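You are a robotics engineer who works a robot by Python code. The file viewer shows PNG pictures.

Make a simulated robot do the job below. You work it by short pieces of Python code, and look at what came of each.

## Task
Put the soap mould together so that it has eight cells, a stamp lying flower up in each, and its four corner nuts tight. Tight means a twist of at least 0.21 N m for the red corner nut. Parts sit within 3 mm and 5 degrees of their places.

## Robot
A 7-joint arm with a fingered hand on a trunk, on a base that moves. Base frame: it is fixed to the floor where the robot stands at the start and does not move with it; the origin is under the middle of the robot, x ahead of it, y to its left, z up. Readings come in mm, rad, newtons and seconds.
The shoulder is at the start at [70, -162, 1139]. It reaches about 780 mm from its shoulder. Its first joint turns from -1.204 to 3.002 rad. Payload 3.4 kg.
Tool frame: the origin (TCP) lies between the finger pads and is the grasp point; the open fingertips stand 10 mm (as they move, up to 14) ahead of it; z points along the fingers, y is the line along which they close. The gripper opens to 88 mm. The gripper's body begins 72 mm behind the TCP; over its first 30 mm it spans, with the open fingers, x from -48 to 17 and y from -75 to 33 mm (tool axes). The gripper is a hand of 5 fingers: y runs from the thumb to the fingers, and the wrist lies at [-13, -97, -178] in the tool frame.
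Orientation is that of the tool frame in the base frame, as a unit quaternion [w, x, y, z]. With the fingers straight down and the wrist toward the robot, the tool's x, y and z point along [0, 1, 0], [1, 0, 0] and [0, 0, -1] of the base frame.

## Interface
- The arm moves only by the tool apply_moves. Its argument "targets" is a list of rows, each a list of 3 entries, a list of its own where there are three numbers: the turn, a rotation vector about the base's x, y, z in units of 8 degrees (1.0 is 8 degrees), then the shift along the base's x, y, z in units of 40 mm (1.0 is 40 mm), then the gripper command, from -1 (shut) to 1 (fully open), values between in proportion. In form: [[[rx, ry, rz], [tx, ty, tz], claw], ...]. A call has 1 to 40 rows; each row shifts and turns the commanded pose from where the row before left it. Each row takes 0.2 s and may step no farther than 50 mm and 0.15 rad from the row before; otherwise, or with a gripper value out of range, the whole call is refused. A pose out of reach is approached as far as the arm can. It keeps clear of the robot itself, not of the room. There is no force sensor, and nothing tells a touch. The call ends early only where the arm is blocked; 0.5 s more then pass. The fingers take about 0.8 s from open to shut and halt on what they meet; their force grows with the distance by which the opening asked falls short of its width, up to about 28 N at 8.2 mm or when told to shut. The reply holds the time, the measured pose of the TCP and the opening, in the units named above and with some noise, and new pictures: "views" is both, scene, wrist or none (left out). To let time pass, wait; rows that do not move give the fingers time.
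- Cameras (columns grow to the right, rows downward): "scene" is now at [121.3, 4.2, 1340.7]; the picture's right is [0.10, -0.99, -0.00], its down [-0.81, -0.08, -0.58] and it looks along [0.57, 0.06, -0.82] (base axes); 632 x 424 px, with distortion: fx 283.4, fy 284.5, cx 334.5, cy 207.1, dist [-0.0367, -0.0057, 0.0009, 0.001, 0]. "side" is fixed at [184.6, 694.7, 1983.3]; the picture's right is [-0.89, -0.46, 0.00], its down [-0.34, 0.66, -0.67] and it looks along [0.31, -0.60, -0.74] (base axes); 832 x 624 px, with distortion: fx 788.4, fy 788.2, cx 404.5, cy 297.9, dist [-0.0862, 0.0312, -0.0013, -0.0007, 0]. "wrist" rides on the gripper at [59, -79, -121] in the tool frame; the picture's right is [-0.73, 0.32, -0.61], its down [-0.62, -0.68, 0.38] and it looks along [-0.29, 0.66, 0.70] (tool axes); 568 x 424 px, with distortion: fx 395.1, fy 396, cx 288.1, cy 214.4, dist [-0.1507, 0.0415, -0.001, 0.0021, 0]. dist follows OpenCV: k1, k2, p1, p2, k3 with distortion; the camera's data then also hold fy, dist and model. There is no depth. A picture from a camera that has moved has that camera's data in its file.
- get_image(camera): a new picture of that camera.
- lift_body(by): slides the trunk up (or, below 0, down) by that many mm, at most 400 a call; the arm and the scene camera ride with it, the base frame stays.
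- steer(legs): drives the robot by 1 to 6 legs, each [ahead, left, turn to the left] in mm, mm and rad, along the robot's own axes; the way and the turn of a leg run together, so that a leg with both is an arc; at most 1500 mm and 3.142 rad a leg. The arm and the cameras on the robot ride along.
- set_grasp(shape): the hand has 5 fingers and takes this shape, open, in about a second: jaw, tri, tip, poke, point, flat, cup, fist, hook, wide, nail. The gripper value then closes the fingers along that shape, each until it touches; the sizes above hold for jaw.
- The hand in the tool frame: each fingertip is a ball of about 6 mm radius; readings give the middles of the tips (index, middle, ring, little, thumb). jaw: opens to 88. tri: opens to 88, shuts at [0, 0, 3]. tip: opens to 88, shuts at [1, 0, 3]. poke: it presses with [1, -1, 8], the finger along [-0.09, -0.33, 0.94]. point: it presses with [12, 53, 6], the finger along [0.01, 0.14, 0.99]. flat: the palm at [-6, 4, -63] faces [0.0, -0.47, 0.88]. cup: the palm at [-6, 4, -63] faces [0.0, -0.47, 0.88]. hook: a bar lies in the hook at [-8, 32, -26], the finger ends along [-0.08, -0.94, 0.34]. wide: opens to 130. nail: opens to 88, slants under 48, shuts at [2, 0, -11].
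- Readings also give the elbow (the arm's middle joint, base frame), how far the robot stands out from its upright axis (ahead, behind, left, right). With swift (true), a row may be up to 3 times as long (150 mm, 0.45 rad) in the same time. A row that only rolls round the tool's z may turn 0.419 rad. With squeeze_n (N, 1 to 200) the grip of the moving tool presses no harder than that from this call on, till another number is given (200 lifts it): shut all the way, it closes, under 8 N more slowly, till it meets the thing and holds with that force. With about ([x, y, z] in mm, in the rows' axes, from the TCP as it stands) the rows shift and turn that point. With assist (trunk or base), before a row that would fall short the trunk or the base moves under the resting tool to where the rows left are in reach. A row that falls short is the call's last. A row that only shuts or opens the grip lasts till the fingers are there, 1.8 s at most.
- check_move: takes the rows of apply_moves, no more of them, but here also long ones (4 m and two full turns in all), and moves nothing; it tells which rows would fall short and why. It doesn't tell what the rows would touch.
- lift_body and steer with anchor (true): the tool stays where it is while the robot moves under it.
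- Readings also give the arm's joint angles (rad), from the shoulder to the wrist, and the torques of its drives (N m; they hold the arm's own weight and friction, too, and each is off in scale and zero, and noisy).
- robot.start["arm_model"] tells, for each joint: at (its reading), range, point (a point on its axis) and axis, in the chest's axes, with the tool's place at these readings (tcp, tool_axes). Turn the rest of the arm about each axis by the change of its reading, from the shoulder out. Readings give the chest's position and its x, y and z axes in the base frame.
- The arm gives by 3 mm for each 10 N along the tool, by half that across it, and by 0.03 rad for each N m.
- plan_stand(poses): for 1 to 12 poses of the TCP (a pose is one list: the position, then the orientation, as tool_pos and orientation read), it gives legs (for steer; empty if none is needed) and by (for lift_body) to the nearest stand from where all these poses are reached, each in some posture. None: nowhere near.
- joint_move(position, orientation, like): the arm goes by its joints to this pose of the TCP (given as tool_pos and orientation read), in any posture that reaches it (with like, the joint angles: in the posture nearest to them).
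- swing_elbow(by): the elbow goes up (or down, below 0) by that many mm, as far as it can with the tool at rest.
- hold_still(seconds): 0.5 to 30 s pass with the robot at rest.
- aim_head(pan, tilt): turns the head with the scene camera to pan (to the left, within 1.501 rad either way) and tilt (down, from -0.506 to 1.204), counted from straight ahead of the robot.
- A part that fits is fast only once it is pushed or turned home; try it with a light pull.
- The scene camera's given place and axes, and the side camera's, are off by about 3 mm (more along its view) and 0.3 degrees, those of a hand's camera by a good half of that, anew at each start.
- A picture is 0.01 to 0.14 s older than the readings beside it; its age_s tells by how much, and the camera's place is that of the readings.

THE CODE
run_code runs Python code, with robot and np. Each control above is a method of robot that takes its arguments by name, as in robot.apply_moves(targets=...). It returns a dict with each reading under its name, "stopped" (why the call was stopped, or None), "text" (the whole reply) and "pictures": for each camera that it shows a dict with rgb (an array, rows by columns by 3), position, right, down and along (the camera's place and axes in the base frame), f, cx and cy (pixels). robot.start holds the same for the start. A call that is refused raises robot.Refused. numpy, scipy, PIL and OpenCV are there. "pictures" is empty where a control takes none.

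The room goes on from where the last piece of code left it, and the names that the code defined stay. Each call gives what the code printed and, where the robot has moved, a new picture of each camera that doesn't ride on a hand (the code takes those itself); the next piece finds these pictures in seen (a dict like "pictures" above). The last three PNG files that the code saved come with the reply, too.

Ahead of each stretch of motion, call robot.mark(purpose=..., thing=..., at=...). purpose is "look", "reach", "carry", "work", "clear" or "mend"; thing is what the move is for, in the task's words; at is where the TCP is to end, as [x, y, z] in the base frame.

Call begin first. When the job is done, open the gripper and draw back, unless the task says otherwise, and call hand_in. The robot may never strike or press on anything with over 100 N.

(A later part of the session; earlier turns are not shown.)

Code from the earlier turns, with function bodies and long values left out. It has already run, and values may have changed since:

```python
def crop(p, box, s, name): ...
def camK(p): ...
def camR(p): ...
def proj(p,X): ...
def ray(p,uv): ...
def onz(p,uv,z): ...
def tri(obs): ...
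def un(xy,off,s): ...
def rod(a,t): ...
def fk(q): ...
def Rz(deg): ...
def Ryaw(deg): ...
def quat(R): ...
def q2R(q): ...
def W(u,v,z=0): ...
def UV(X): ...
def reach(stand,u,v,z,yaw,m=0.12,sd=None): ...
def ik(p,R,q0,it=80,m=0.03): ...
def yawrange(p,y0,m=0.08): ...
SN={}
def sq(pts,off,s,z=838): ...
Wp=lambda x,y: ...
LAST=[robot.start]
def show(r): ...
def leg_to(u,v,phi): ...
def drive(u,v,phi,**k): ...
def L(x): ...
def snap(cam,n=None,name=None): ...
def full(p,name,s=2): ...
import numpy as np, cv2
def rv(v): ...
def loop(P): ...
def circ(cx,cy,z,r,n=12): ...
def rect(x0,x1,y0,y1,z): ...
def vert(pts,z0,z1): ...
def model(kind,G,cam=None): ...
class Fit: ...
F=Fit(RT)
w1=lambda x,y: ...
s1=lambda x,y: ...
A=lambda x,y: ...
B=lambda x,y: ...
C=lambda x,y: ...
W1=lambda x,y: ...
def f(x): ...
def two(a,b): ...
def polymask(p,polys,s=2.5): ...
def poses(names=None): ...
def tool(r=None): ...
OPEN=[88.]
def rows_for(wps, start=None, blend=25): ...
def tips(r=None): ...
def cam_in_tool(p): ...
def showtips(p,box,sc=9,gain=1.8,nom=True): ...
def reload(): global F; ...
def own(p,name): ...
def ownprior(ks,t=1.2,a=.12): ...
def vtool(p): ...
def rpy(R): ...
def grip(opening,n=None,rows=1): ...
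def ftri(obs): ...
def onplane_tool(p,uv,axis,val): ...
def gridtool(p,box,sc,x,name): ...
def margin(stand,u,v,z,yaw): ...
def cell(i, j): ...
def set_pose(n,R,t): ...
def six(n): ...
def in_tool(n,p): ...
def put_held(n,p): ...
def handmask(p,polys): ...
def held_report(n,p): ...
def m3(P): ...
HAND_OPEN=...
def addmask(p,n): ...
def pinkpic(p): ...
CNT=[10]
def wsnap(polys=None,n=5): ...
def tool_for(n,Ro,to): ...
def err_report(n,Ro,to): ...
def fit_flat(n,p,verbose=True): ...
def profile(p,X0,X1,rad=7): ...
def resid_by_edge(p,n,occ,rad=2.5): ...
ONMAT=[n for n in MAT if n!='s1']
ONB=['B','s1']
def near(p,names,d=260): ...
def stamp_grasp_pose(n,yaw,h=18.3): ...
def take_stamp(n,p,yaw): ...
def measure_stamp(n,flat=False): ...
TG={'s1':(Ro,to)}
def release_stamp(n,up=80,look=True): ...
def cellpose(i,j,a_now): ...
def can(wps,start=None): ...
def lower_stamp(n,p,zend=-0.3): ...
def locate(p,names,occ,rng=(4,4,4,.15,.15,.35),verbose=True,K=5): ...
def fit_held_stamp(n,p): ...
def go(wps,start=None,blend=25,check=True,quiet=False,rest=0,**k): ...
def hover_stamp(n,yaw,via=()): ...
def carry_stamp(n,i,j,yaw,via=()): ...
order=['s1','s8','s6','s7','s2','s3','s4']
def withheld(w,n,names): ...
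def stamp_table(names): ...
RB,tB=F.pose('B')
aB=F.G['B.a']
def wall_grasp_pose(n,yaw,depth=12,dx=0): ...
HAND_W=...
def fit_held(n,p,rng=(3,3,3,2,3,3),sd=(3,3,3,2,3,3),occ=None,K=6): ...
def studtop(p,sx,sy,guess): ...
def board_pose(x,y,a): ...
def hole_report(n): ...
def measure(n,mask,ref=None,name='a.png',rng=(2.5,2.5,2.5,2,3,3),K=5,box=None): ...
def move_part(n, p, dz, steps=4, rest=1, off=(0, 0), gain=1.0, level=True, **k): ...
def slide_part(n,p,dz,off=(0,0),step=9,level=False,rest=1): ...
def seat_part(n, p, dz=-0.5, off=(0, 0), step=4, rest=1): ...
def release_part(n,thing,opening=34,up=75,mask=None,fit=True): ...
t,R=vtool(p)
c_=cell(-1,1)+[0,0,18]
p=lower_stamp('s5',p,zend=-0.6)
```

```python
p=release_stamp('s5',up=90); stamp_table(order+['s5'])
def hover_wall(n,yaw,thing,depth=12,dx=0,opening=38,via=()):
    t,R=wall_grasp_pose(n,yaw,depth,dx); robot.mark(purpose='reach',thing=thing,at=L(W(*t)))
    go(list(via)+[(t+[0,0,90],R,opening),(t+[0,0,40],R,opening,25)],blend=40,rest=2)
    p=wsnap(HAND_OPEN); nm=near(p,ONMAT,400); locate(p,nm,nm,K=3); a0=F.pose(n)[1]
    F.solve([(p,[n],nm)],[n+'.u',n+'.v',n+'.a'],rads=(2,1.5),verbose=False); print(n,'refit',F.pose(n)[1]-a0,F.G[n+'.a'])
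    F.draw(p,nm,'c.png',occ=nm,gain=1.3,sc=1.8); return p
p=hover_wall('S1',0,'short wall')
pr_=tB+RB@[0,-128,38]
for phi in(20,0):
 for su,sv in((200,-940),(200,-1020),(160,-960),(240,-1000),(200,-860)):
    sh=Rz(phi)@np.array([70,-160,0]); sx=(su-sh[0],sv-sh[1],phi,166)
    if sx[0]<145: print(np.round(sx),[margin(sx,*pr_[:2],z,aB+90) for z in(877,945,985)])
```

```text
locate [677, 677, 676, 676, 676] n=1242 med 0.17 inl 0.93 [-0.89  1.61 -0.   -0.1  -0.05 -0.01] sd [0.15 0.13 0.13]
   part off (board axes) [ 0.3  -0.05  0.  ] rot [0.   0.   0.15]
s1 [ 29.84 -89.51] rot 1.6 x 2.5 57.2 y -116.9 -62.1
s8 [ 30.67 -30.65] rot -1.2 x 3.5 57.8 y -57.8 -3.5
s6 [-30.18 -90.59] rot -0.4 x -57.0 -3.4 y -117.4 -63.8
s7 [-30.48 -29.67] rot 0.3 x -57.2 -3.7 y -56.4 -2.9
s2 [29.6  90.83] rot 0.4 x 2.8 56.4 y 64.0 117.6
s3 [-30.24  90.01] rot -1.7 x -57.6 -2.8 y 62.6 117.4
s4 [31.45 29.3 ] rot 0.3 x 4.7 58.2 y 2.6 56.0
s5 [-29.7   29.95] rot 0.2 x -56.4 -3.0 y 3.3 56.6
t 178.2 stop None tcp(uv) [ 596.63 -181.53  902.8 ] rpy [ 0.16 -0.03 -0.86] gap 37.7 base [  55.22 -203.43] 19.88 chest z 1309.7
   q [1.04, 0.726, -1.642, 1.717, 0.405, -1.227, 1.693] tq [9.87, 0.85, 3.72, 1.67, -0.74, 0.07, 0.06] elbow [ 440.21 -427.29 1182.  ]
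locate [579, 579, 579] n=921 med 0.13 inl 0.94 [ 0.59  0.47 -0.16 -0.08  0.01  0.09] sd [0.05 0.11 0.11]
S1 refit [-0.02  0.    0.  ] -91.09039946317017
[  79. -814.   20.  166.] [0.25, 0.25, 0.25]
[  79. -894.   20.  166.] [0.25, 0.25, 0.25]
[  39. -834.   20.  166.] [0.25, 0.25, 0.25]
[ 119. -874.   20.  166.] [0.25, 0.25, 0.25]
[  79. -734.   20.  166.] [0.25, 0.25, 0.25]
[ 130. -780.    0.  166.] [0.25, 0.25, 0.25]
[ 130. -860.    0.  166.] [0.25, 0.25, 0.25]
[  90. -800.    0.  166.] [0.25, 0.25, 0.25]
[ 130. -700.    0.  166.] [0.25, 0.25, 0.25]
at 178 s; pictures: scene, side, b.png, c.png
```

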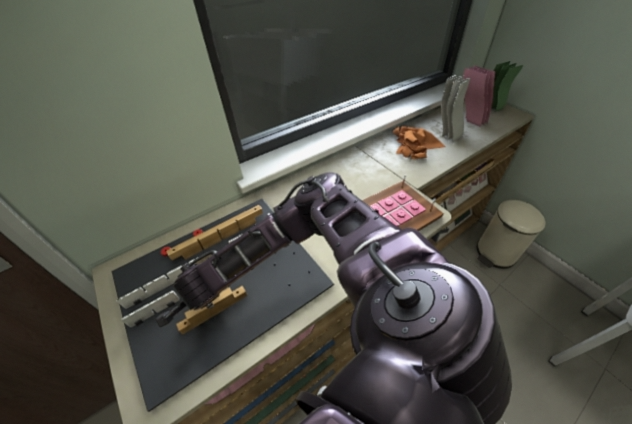

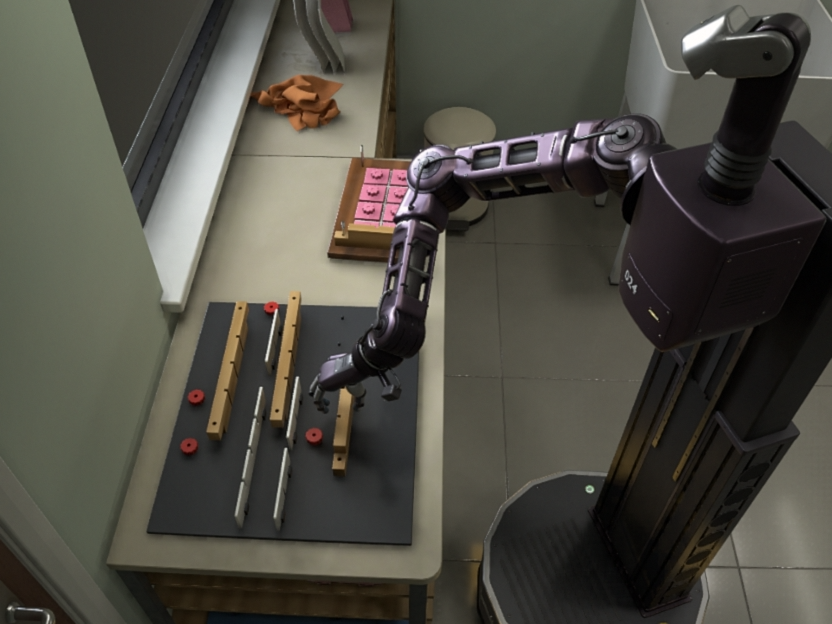

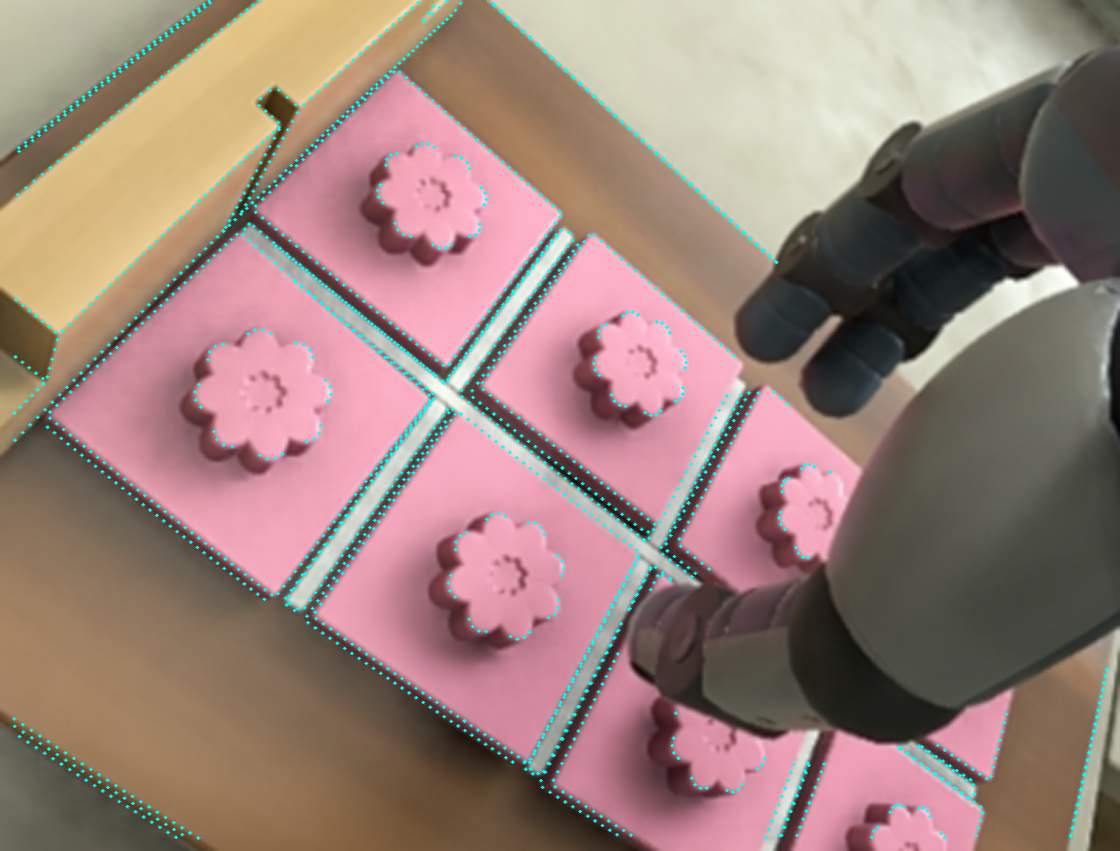

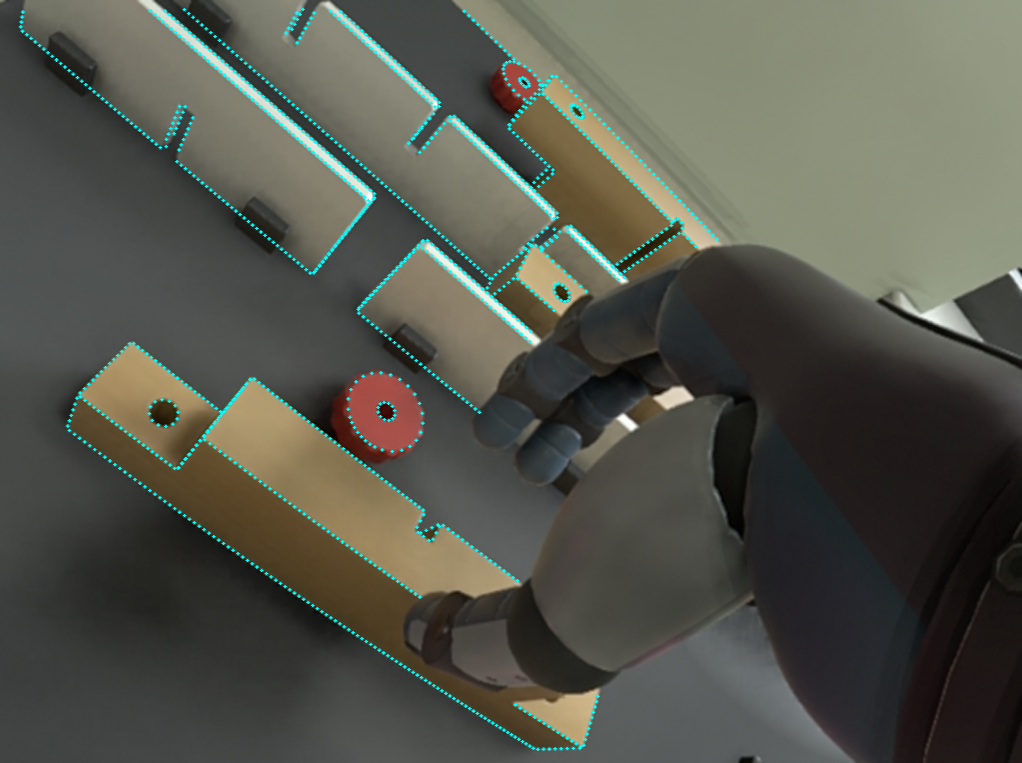

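```python
def take_wall(n,p,yaw,depth=12,dx=0,opening=34,force=15,mask=None):
    t,R=wall_grasp_pose(n,yaw,depth,dx)
    go([(t+[0,0,18],R,opening,20),(t,R,opening,12)],start=vtool(p),quiet=True)
    r=grip(0,force)
    p=wsnap(mask or HAND_W); ONMAT.remove(n); nm=near(p,ONMAT,400); locate(p,nm,nm+[n],K=3); fit_held(n,p); poses([n])
    R_,t_=F.pose(n); F.on[n]='zb'; set_pose(n,R_,t_); F.draw(p,nm+[n],'c.png',occ=nm+[n],gain=1.3,sc=1.8); return p
n='S1'; p=take_wall(n,p,0,depth=13); TG[n]=board_pose(0,-128,0)
t,R=tool_for(n,*TG[n]); print(t,rpy(R))
robot.mark(purpose='carry',thing='short wall',at=L(W(*t)))
t0,R0=tool()
go([(t0+[0,0,60],R0,None,25),(t0+[-20,-50,120],45,None)],blend=30)
r=drive(85,-760,20)
print(can([(t+[0,0,105],R,None),(t,R,None)]))
```

```text
t 180.8 stop None tcp(uv) [ 594.35 -181.46  863.6 ] rpy [ 0.19  0.13 -1.27] gap 16.5 base [  55.22 -203.43] 19.88 chest z 1307.8
   q [0.988, 0.672, -1.679, 1.604, 0.351, -1.154, 1.744] tq [10.4, 0.92, 3.71, 1.77, -0.75, 0.01, 0.04] elbow [ 434.58 -416.92 1163.4 ]
   tips [[7.7, 12.0, 3.2], [-6.4, 11.9, 2.5]] [-0.2, -15.7, 2.1]
locate [378, 378, 378] n=565 med 0.15 inl 0.90 [-0.57  0.59  0.54  0.    0.02 -0.11] sd [0.1  0.18 0.14]
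held [199, 199, 199, 199, 199, 86] med 0.14 inl 0.94 sd [0.05 0.03 0.08 0.04 0.08 0.06]
   S1 in hand [-0.49 -1.48 35.43] rot(y,x,-z of tool) [-0.18 -0.41  0.9 ]
S1 [ 592.8  -181.21   -0.19  -90.43    0.28    0.1 ]
[ 545.01 -882.62  874.64] [ 0.18  0.41 84.78]
t 183.4 stop None tcp(uv) [ 573.64 -230.62  982.9 ] rpy [-0.35 -0.64 45.32] gap 14.3 base [  55.13 -203.39] 19.88 chest z 1307.2
   q [1.358, 1.119, -1.838, 1.967, 0.806, -0.651, 0.778] tq [8.6, 0.93, 4.27, 1.4, -0.18, 0.31, 0.04] elbow [ 408.93 -524.49 1268.2 ]
t 187.1 stop None tcp(uv) [ 616.01 -786.81  983.2 ] rpy [-0.28 -0.4  46.15] gap 14.3 base [  97.53 -764.46] 20.79 chest z 1306.7
   q [1.358, 1.115, -1.838, 1.965, 0.806, -0.653, 0.78] tq [9.28, 1.29, 4.1, 0.97, -0.22, 0.38, 0.01] elbow [  458.05 -1086.06  1267.9 ]
every row is in reach
at 187 s; pictures: scene, side, c.png
```

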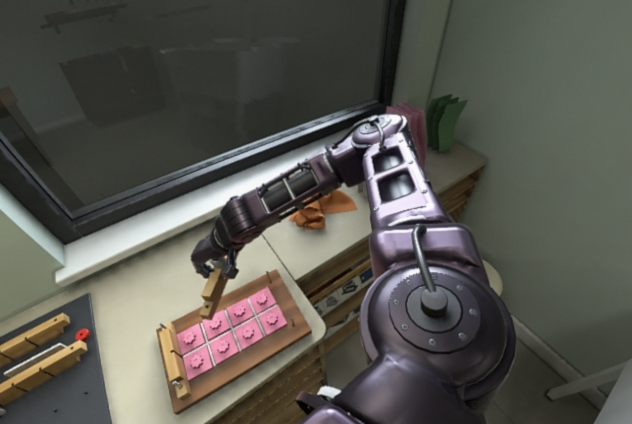

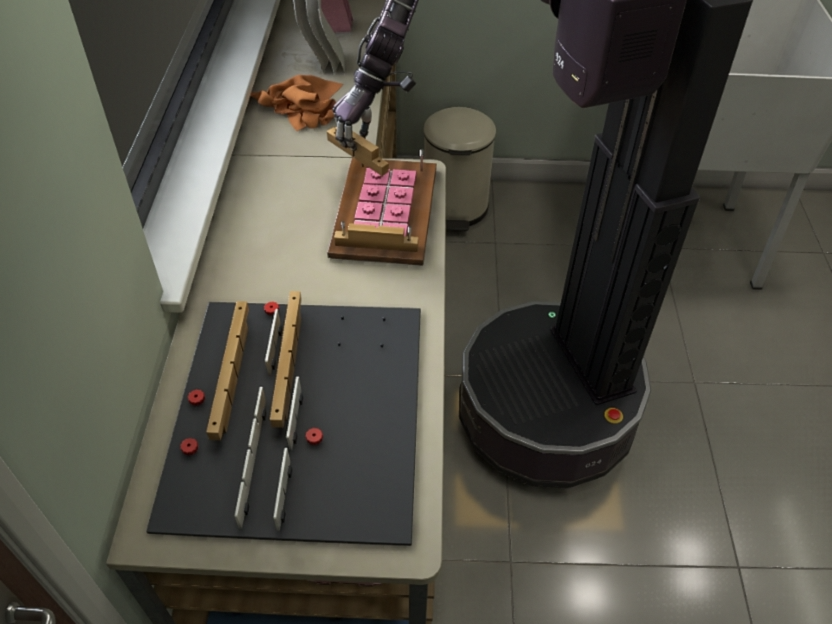

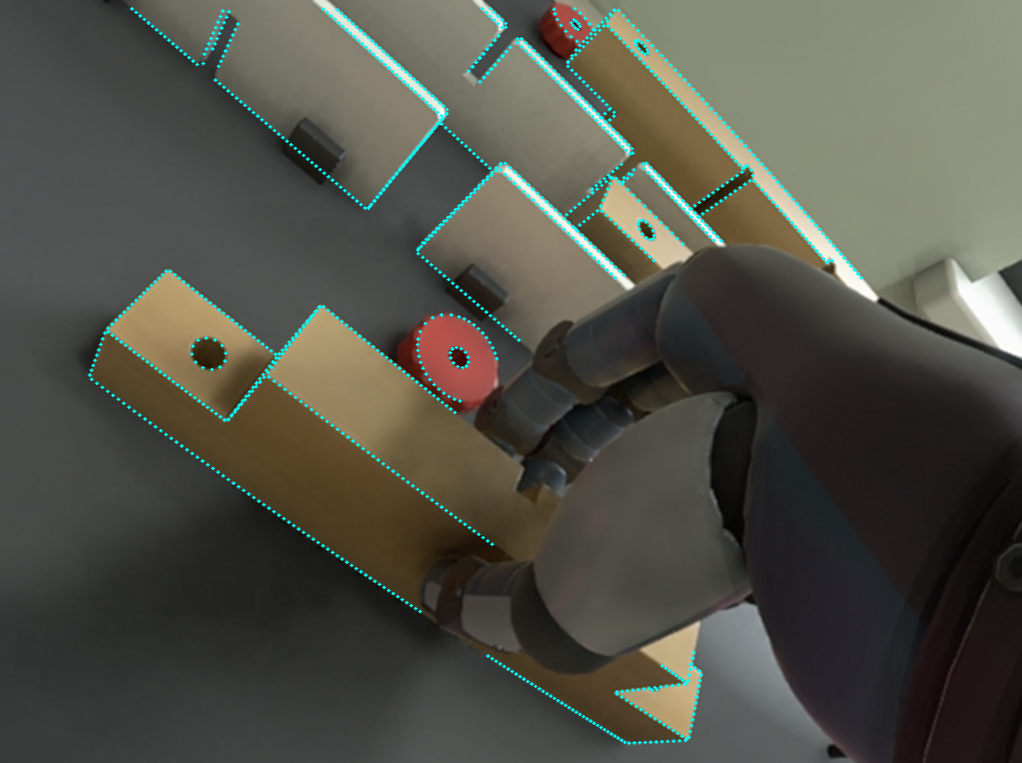

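```python
go([(t+[0,0,103],R,None),(t+[0,0,70],R,None,16)],blend=30,rest=2)
p=measure(n,HAND_W)
```

```text
t 189.7 stop None tcp(uv) [ 545.22 -882.3   945.9 ] rpy [ 0.21  0.54 84.71] gap 14.3 base [  97.53 -764.46] 20.79 chest z 1307.1
   q [1.363, 1.351, -2.007, 1.874, 1.944, -0.494, -0.993] tq [6.18, 0.9, 3.8, 0.94, 0.46, 0.29, 0.0] elbow [  407.98 -1136.37  1275.9 ]
held [184, 184, 183, 183, 183] med 0.19 inl 0.96 sd [0.04 0.05 0.09 0.04 0.07 0.07]
   S1 in hand [-0.55 -1.75 35.94] rot(y,x,-z of tool) [-0.35  0.92  0.63]
locate [448, 447, 447, 447, 447] n=999 med 0.27 inl 0.78 [-0.69 -0.72  2.41 -0.01  0.    0.  ] sd [0.25 0.13 0.26]
   ends off (board axes) [-1.23 -1.47 71.26] [-1.23 -0.62 71.3 ] rot [-1.44  0.02 -0.36]
at 190 s; pictures: scene, side, a.png
```

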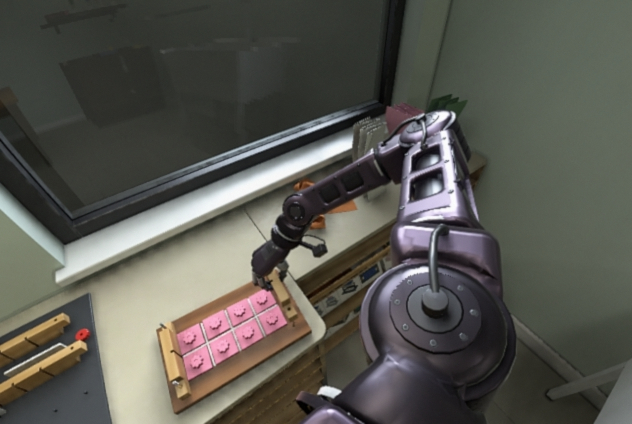

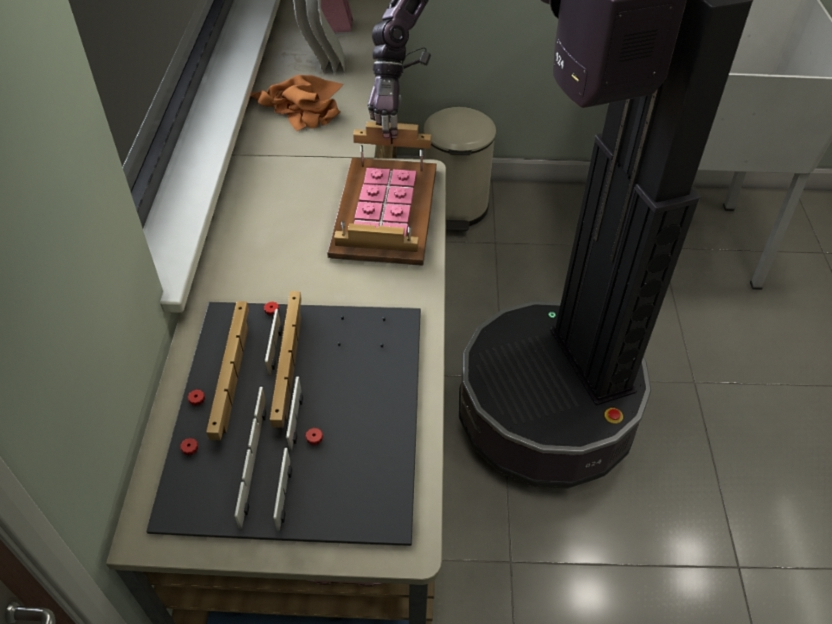

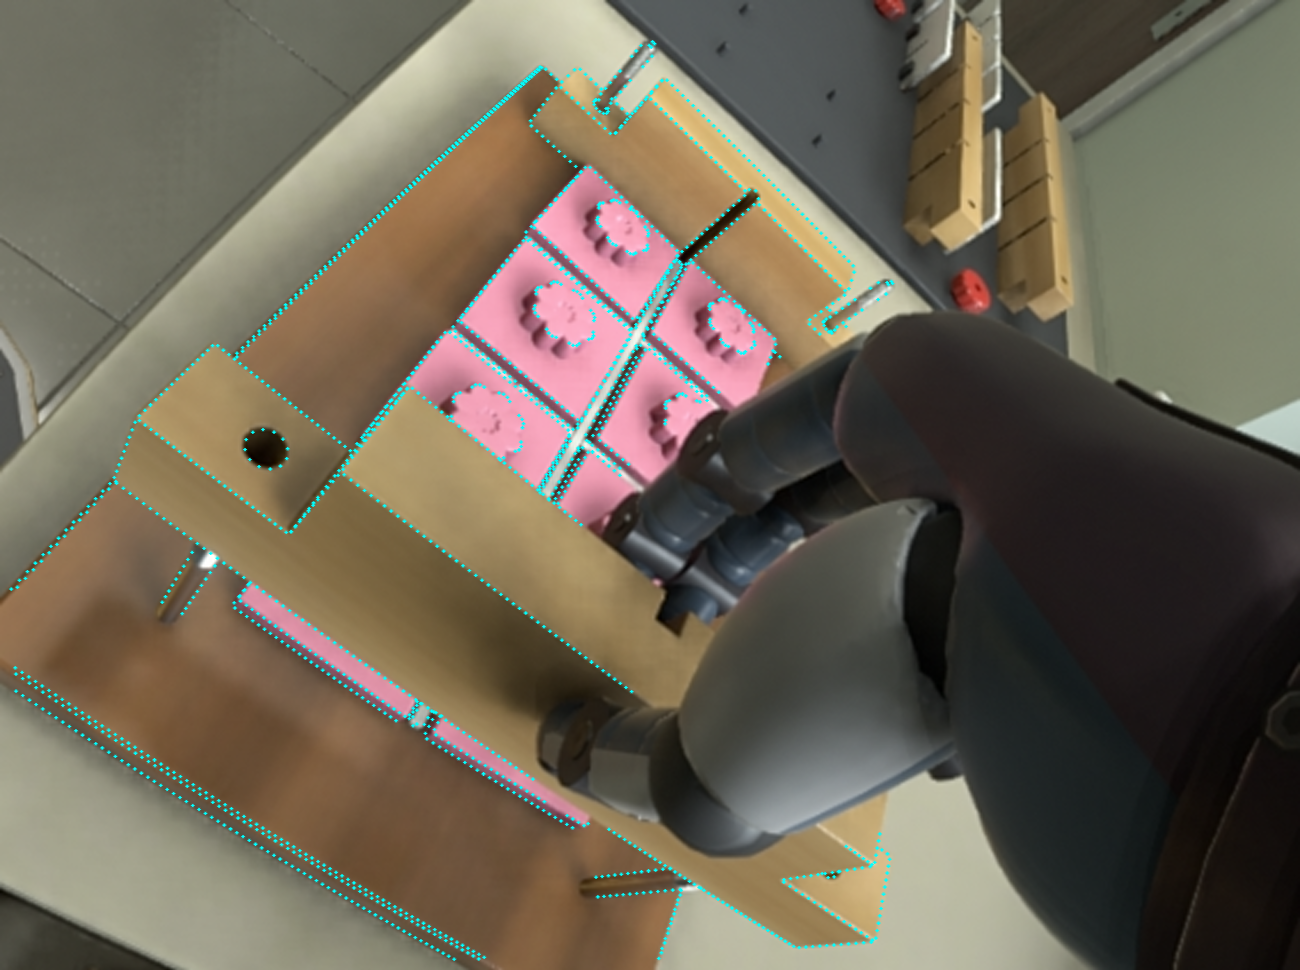

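```python
r=move_part(n,p,63)
p=measure(n,HAND_W)
```

```text
t 190.8 stop None tcp(uv) [ 545.34 -883.68  937.2 ] rpy [ 0.   -1.28 85.18] gap 13.6 base [  97.57 -764.37] 20.79 chest z 1307.1
   q [1.311, 1.347, -1.984, 1.847, 2.039, -0.469, -1.115] tq [6.13, 1.42, 3.95, 1.01, 0.48, 0.17, 0.01] elbow [  410.7  -1139.52  1272.7 ]
held [190, 188, 187, 181, 89] med 0.19 inl 0.95 sd [0.04 0.06 0.08 0.04 0.08 0.06]
   S1 in hand [-0.01 -1.65 36.12] rot(y,x,-z of tool) [-0.72  0.27 -2.42]
locate [439, 439, 439, 439, 439] n=991 med 0.28 inl 0.75 [-0.34 -1.    1.31 -0.06 -0.06  0.01] sd [0.24 0.11 0.23]
   ends off (board axes) [-1.87 -4.24 63.78] [-1.68  2.68 62.32] rot [ 0.85 -0.64 -2.91]
at 191 s; pictures: scene, side, a.png
```

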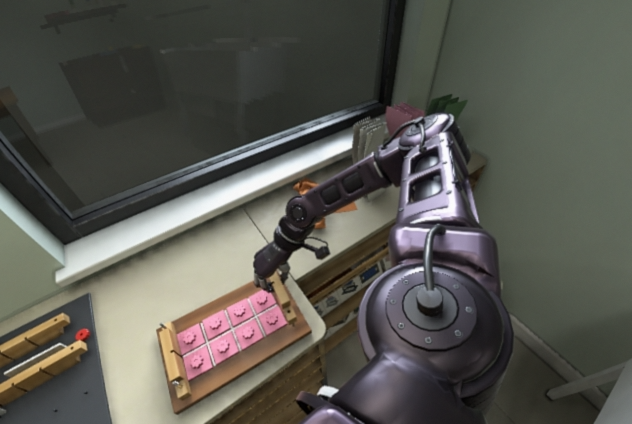

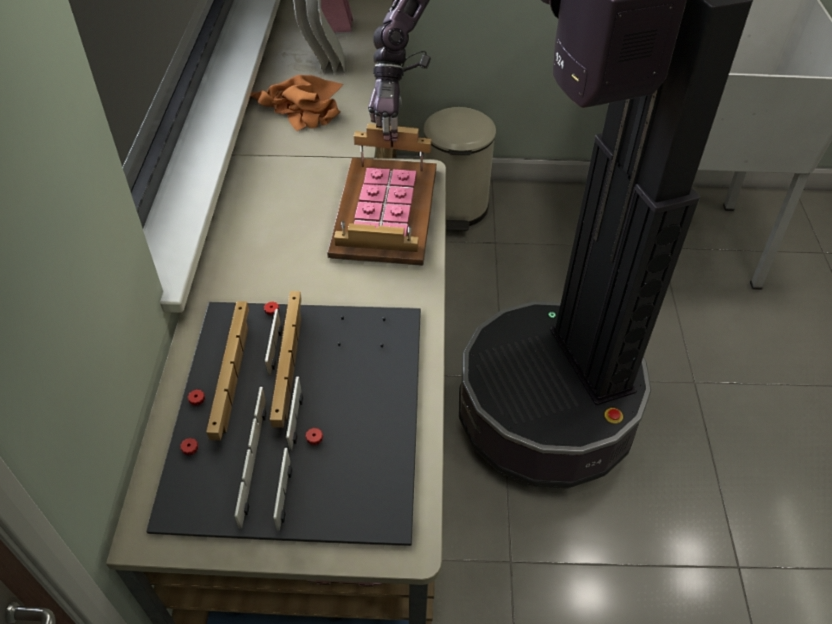

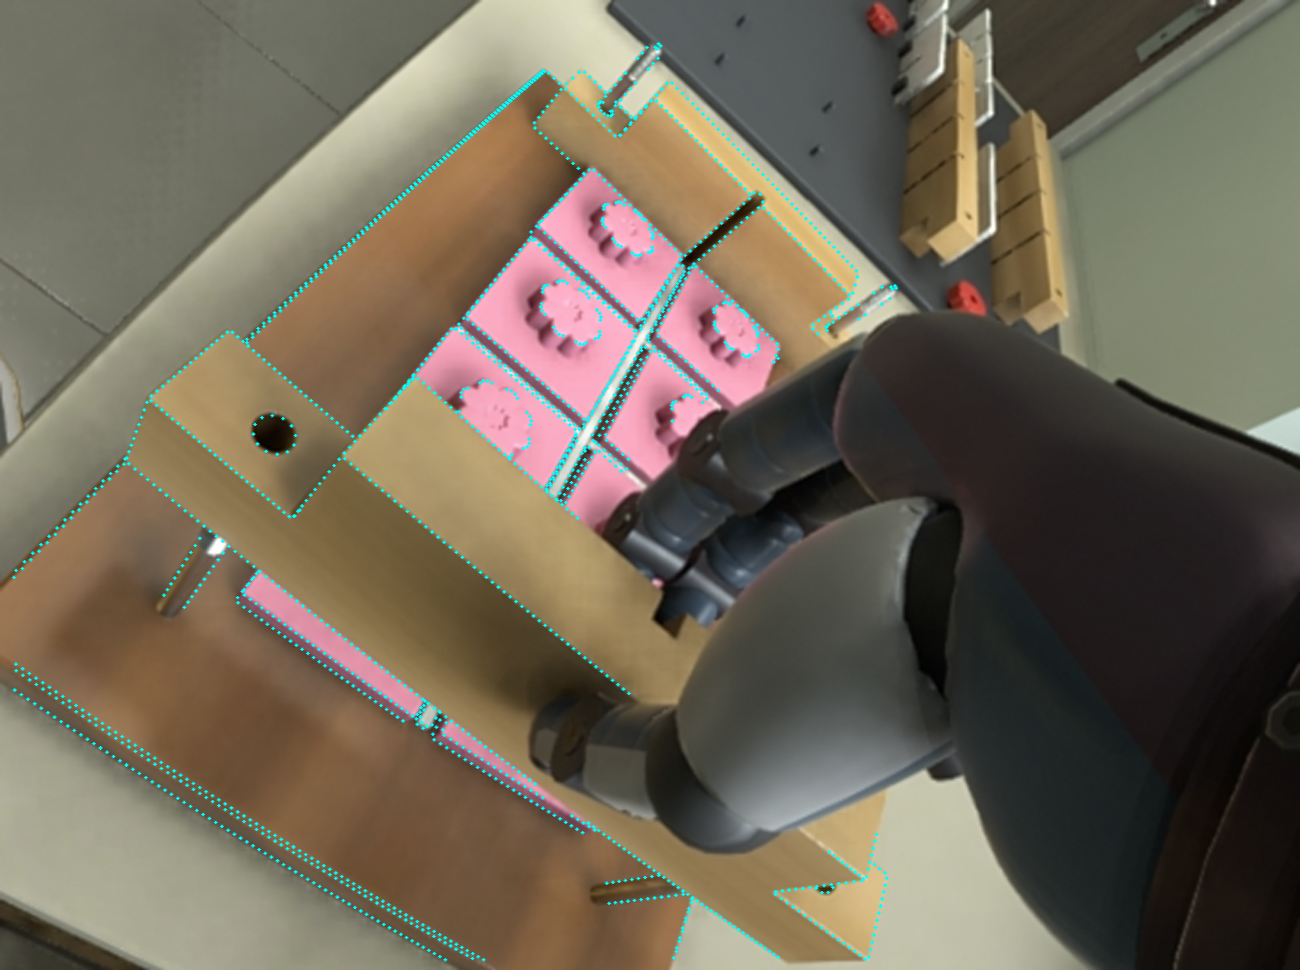

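```python
print(SN['w%d'%(CNT[0]-1)]['state']['fingertips']); print(LAST[0]['fingertips'])
r=show(robot.hold_still(seconds=0.6)); print(r['fingertips'])
p=measure(n,HAND_W,rng=(2.5,2.5,2.5,4,3,3))
```

```text
[[7.7, 12.0, 3.2], [-6.4, 11.9, 2.5], [-21.2, -5.7, -54.1], [-30.8, -4.7, -58.9], [0.9, -15.1, 1.9]]
[[7.7, 12.0, 3.2], [-7.3, 11.1, 2.3], [-21.3, -3.2, -55.5], [-30.8, -4.7, -58.9], [1.9, -15.8, 2.1]]
t 191.4 stop None tcp(uv) [ 545.39 -883.81  937.3 ] rpy [ 0.   -1.28 85.18] gap 13.6 base [  97.53 -764.46] 20.79 chest z 1307.1
   q [1.311, 1.347, -1.984, 1.847, 2.039, -0.469, -1.115] tq [6.87, 1.69, 3.77, 1.22, 0.38, 0.19, 0.04] elbow [  410.7  -1139.52  1272.7 ]
[[7.7, 12.0, 3.2], [-7.3, 11.1, 2.3], [-21.3, -3.2, -55.5], [-30.8, -4.7, -58.9], [0.4, -16.0, 1.9]]
held [186, 186, 186, 186, 186] med 0.20 inl 0.94 sd [0.04 0.06 0.07 0.04 0.08 0.06]
   S1 in hand [ 0.03 -1.6  36.15] rot(y,x,-z of tool) [-0.75  0.08 -2.87]
locate [426, 426, 426, 426, 425] n=967 med 0.28 inl 0.77 [-0.13 -1.28  0.85 -0.07 -0.04  0.  ] sd [0.24 0.11 0.23]
   ends off (board axes) [-1.77 -5.21 63.33] [-1.52  2.84 61.87] rot [ 1.   -0.64 -3.39]
at 191 s; pictures: scene, side, a.png
```

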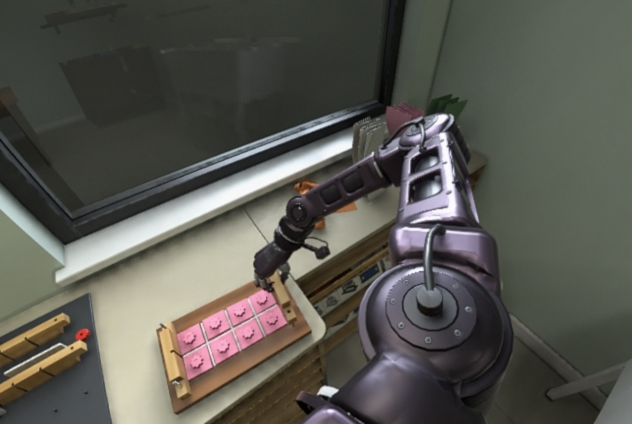

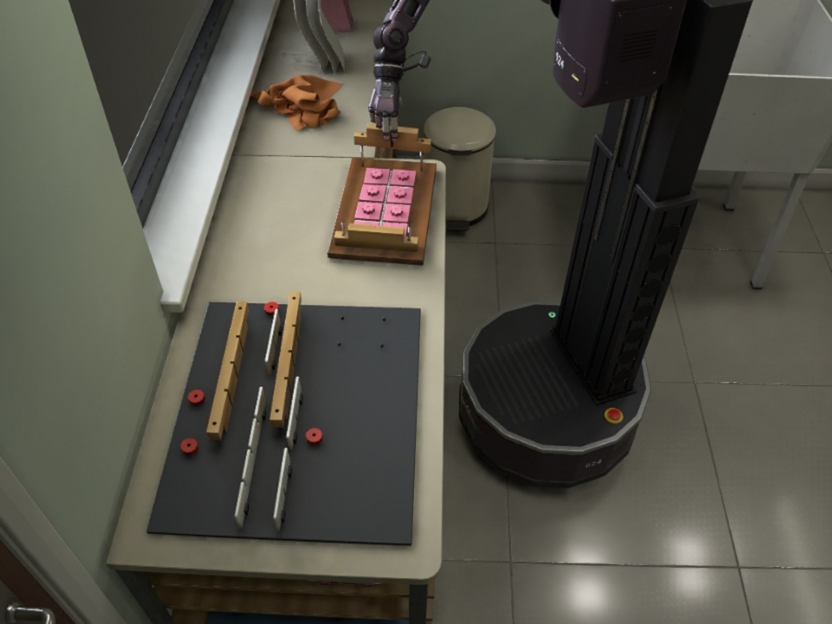

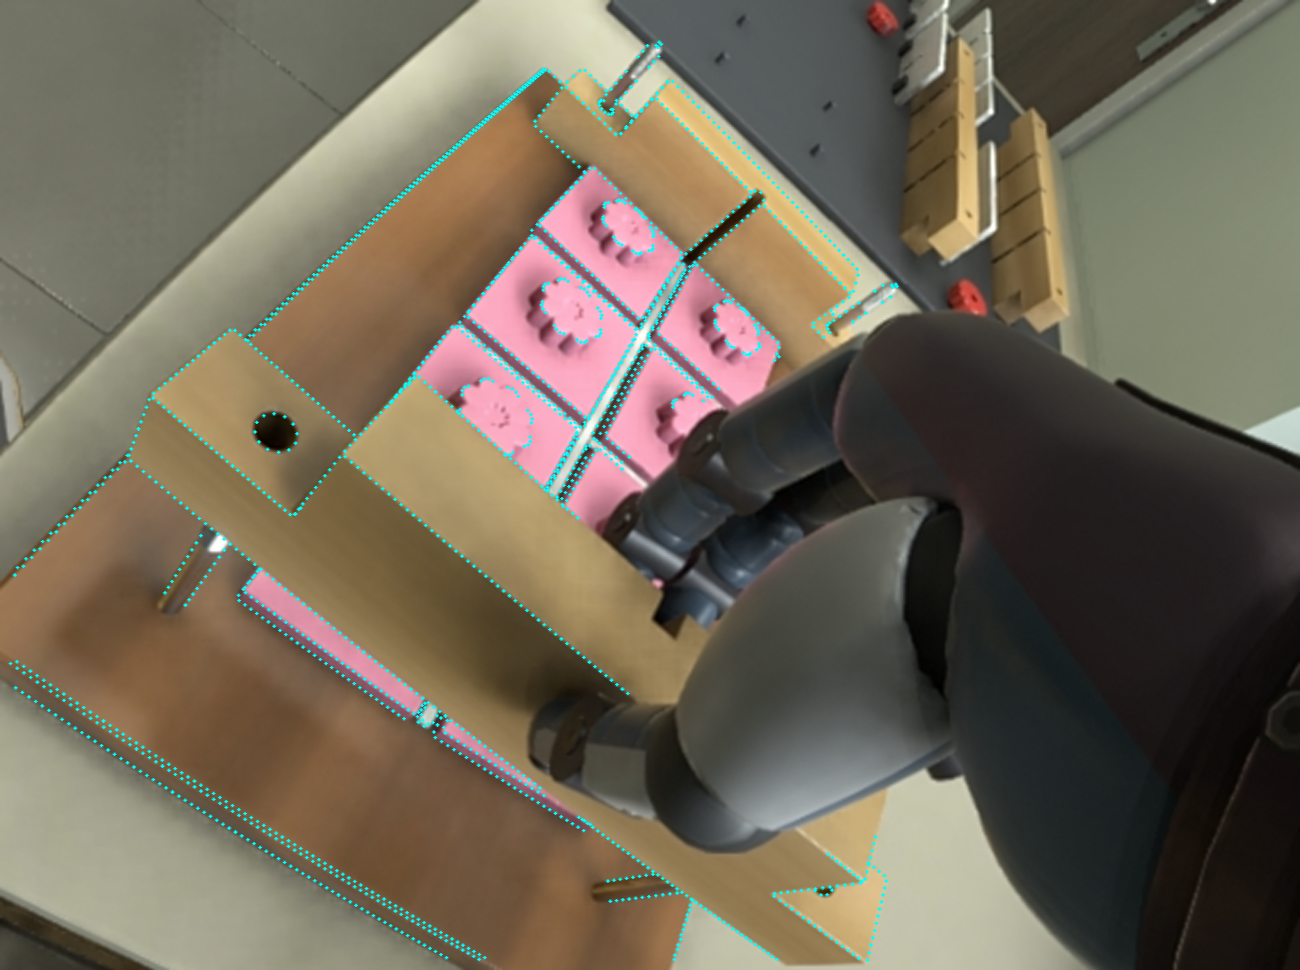

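```python
r=move_part(n,p,63.5); print(r['fingertips'])
p=measure(n,HAND_W,rng=(2.5,2.5,2.5,4,3,3))
```

```text
t 192.4 stop None tcp(uv) [ 546.87 -882.3   938.2 ] rpy [ 0.76 -0.28 88.66] gap 13.6 base [  97.53 -764.46] 20.79 chest z 1307.1
   q [1.311, 1.321, -1.967, 1.815, 2.063, -0.532, -1.161] tq [6.39, 1.37, 3.88, 0.75, 0.43, 0.19, -0.02] elbow [  413.5  -1133.55  1271.2 ]
[[7.7, 12.0, 3.2], [-8.1, 11.2, 3.2], [-21.3, -3.2, -55.5], [-30.8, -4.7, -58.9], [0.4, -16.0, 1.9]]
held [193, 193, 193, 193, 193] med 0.17 inl 0.97 sd [0.03 0.05 0.08 0.04 0.07 0.06]
   S1 in hand [-0.44 -1.57 36.21] rot(y,x,-z of tool) [-0.73  0.2  -1.86]
locate [392, 392, 392, 392, 288] n=924 med 0.28 inl 0.77 [-1.52 -1.05 -1.09 -0.03  0.02 -0.06] sd [0.25 0.12 0.26]
   ends off (board axes) [-0.65  1.55 61.85] [-0.63 -0.89 62.14] rot [0.06 0.13 1.03]
at 192 s; pictures: scene, side, a.png
```

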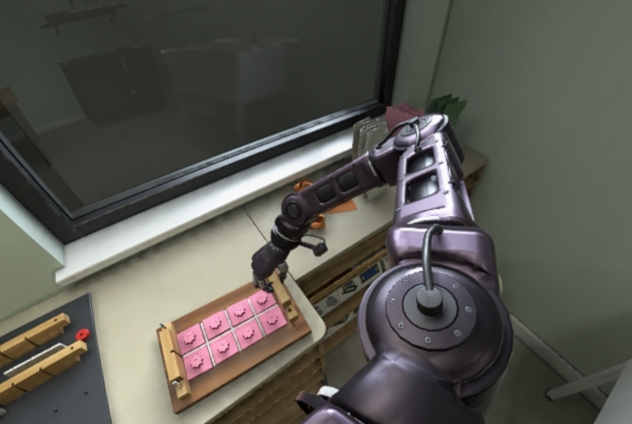

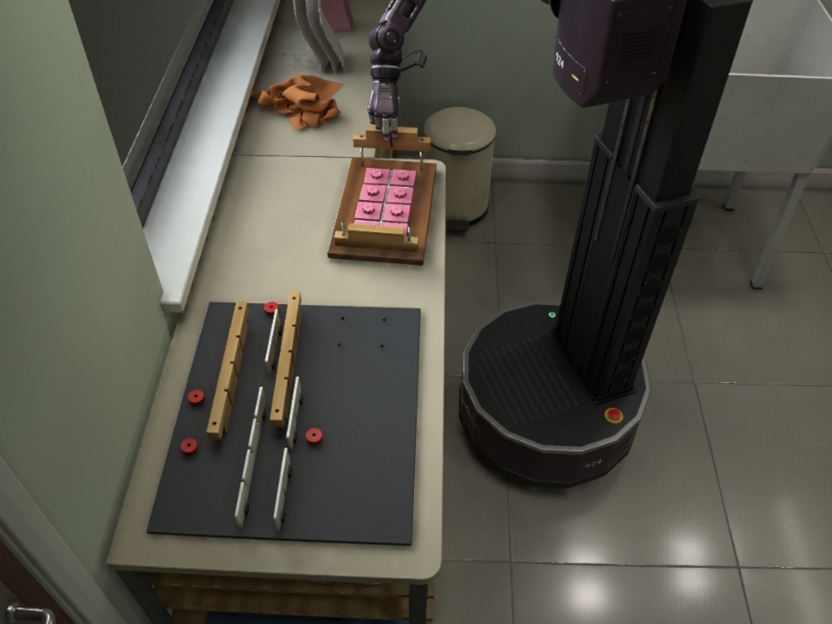

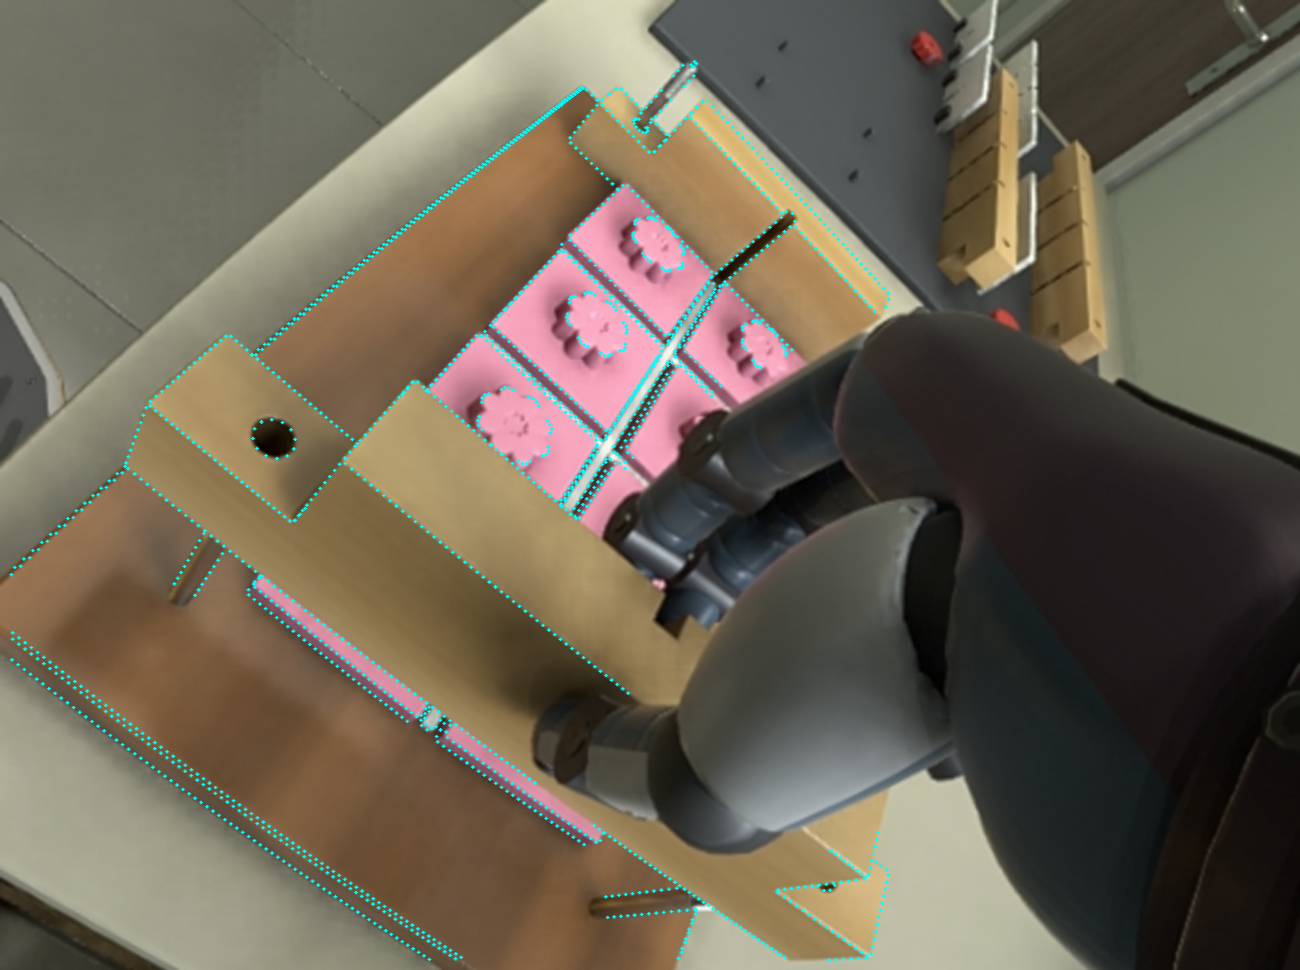

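```python
def worst(n):
    RB,tB=F.pose('B'); R,t=F.pose(n); Ro,to=TG[n]; k=F.kind[n]
    a={'S':68,'L':128,'D':120,'C':60}[k]; z=23.5 if k=='L' else 0
    return max(np.linalg.norm((t+R@q-(to+Ro@q))[:2]) for q in np.array([[a,0,z],[-a,0,z]],float))
r=move_part(n,p,62,level=False,rest=0)
p=measure(n,HAND_W,rng=(2.5,2.5,2.5,4,3,3))
if worst(n)<0.9:
    r=move_part(n,p,53,steps=3,level=False,rest=0); p=measure(n,HAND_W,rng=(2.5,2.5,4,4,3,3))
```

```text
t 193.0 stop None tcp(uv) [ 548.87 -880.15  938.  ] rpy [ 0.72 -0.5  87.63] gap 13.7 base [  97.53 -764.46] 20.79 chest z 1307.1
   q [1.312, 1.323, -1.967, 1.817, 2.056, -0.525, -1.141] tq [6.36, 1.22, 4.0, 0.88, 0.49, 0.23, 0.01] elbow [  414.55 -1132.72  1269.9 ]
held [192, 192, 192, 191, 191] med 0.18 inl 0.95 sd [0.04 0.05 0.08 0.04 0.07 0.06]
   S1 in hand [-0.42 -1.57 36.15] rot(y,x,-z of tool) [-0.71  0.2  -1.81]
locate [406, 406, 406, 406, 406] n=955 med 0.28 inl 0.77 [-0.64 -0.94  0.43 -0.03  0.03  0.01] sd [0.25 0.12 0.25]
   ends off (board axes) [ 1.36  1.1  63.1 ] [ 1.36  0.84 63.39] rot [0.18 0.12 0.11]
at 193 s; pictures: scene, side, a.png
```

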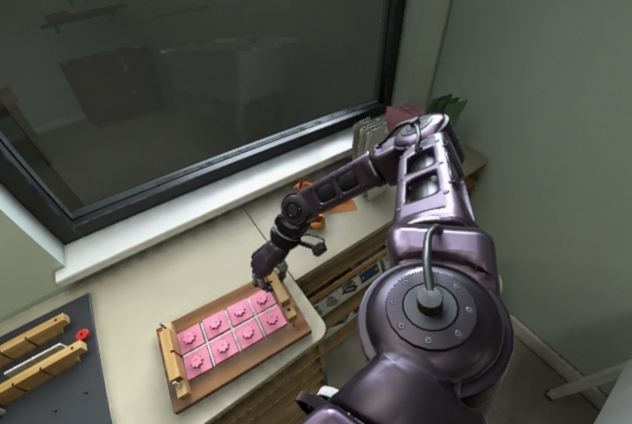

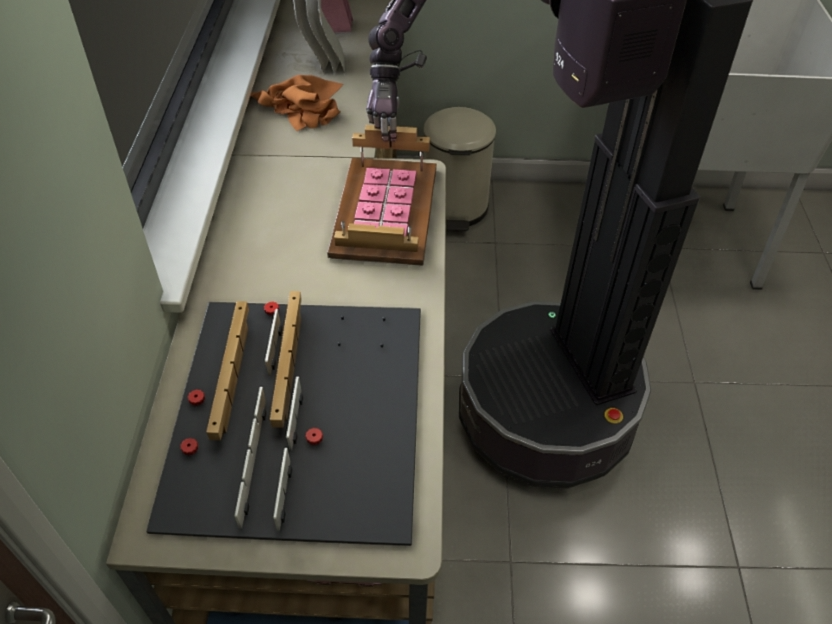

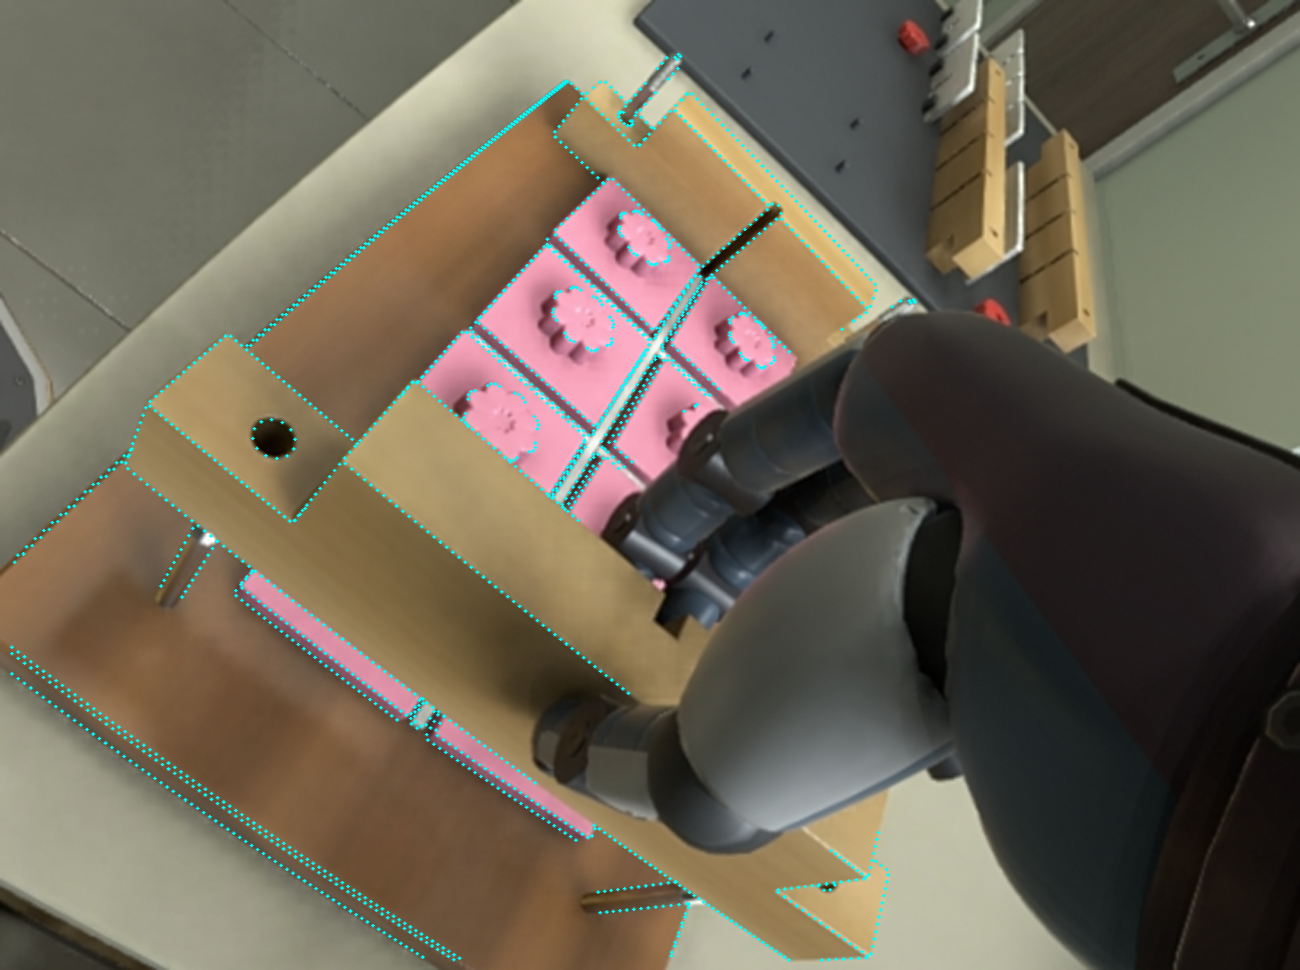

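```python
r=move_part(n,p,57,steps=3,level=False,rest=0,gain=.8)
p=measure(n,HAND_W,rng=(2.5,2.5,4,4,3,3))
```

```text
t 194.3 stop None tcp(uv) [ 546.5  -881.68  931.6 ] rpy [ 0.74 -0.38 87.63] gap 13.7 base [  97.57 -764.37] 20.79 chest z 1304.3
   q [1.363, 1.312, -2.049, 1.808, 2.103, -0.496, -1.185] tq [6.04, 0.91, 3.52, 0.84, 0.41, 0.03, 0.0] elbow [  414.47 -1131.46  1272.  ]
held [180, 180, 179, 179, 131] med 0.19 inl 0.89 sd [0.04 0.06 0.09 0.04 0.08 0.06]
   S1 in hand [ 0.4  -1.77 35.96] rot(y,x,-z of tool) [ 1.57  0.63 -0.46]
locate [390, 390, 390, 390, 390] n=961 med 0.31 inl 0.80 [-1.67 -0.43  1.47 -0.04 -0.02 -0.04] sd [0.25 0.12 0.27]
   ends off (board axes) [-0.61  0.98 53.97] [-0.44 -2.37 59.81] rot [-0.31  2.46  1.42]
at 194 s; pictures: scene, side, a.png
```

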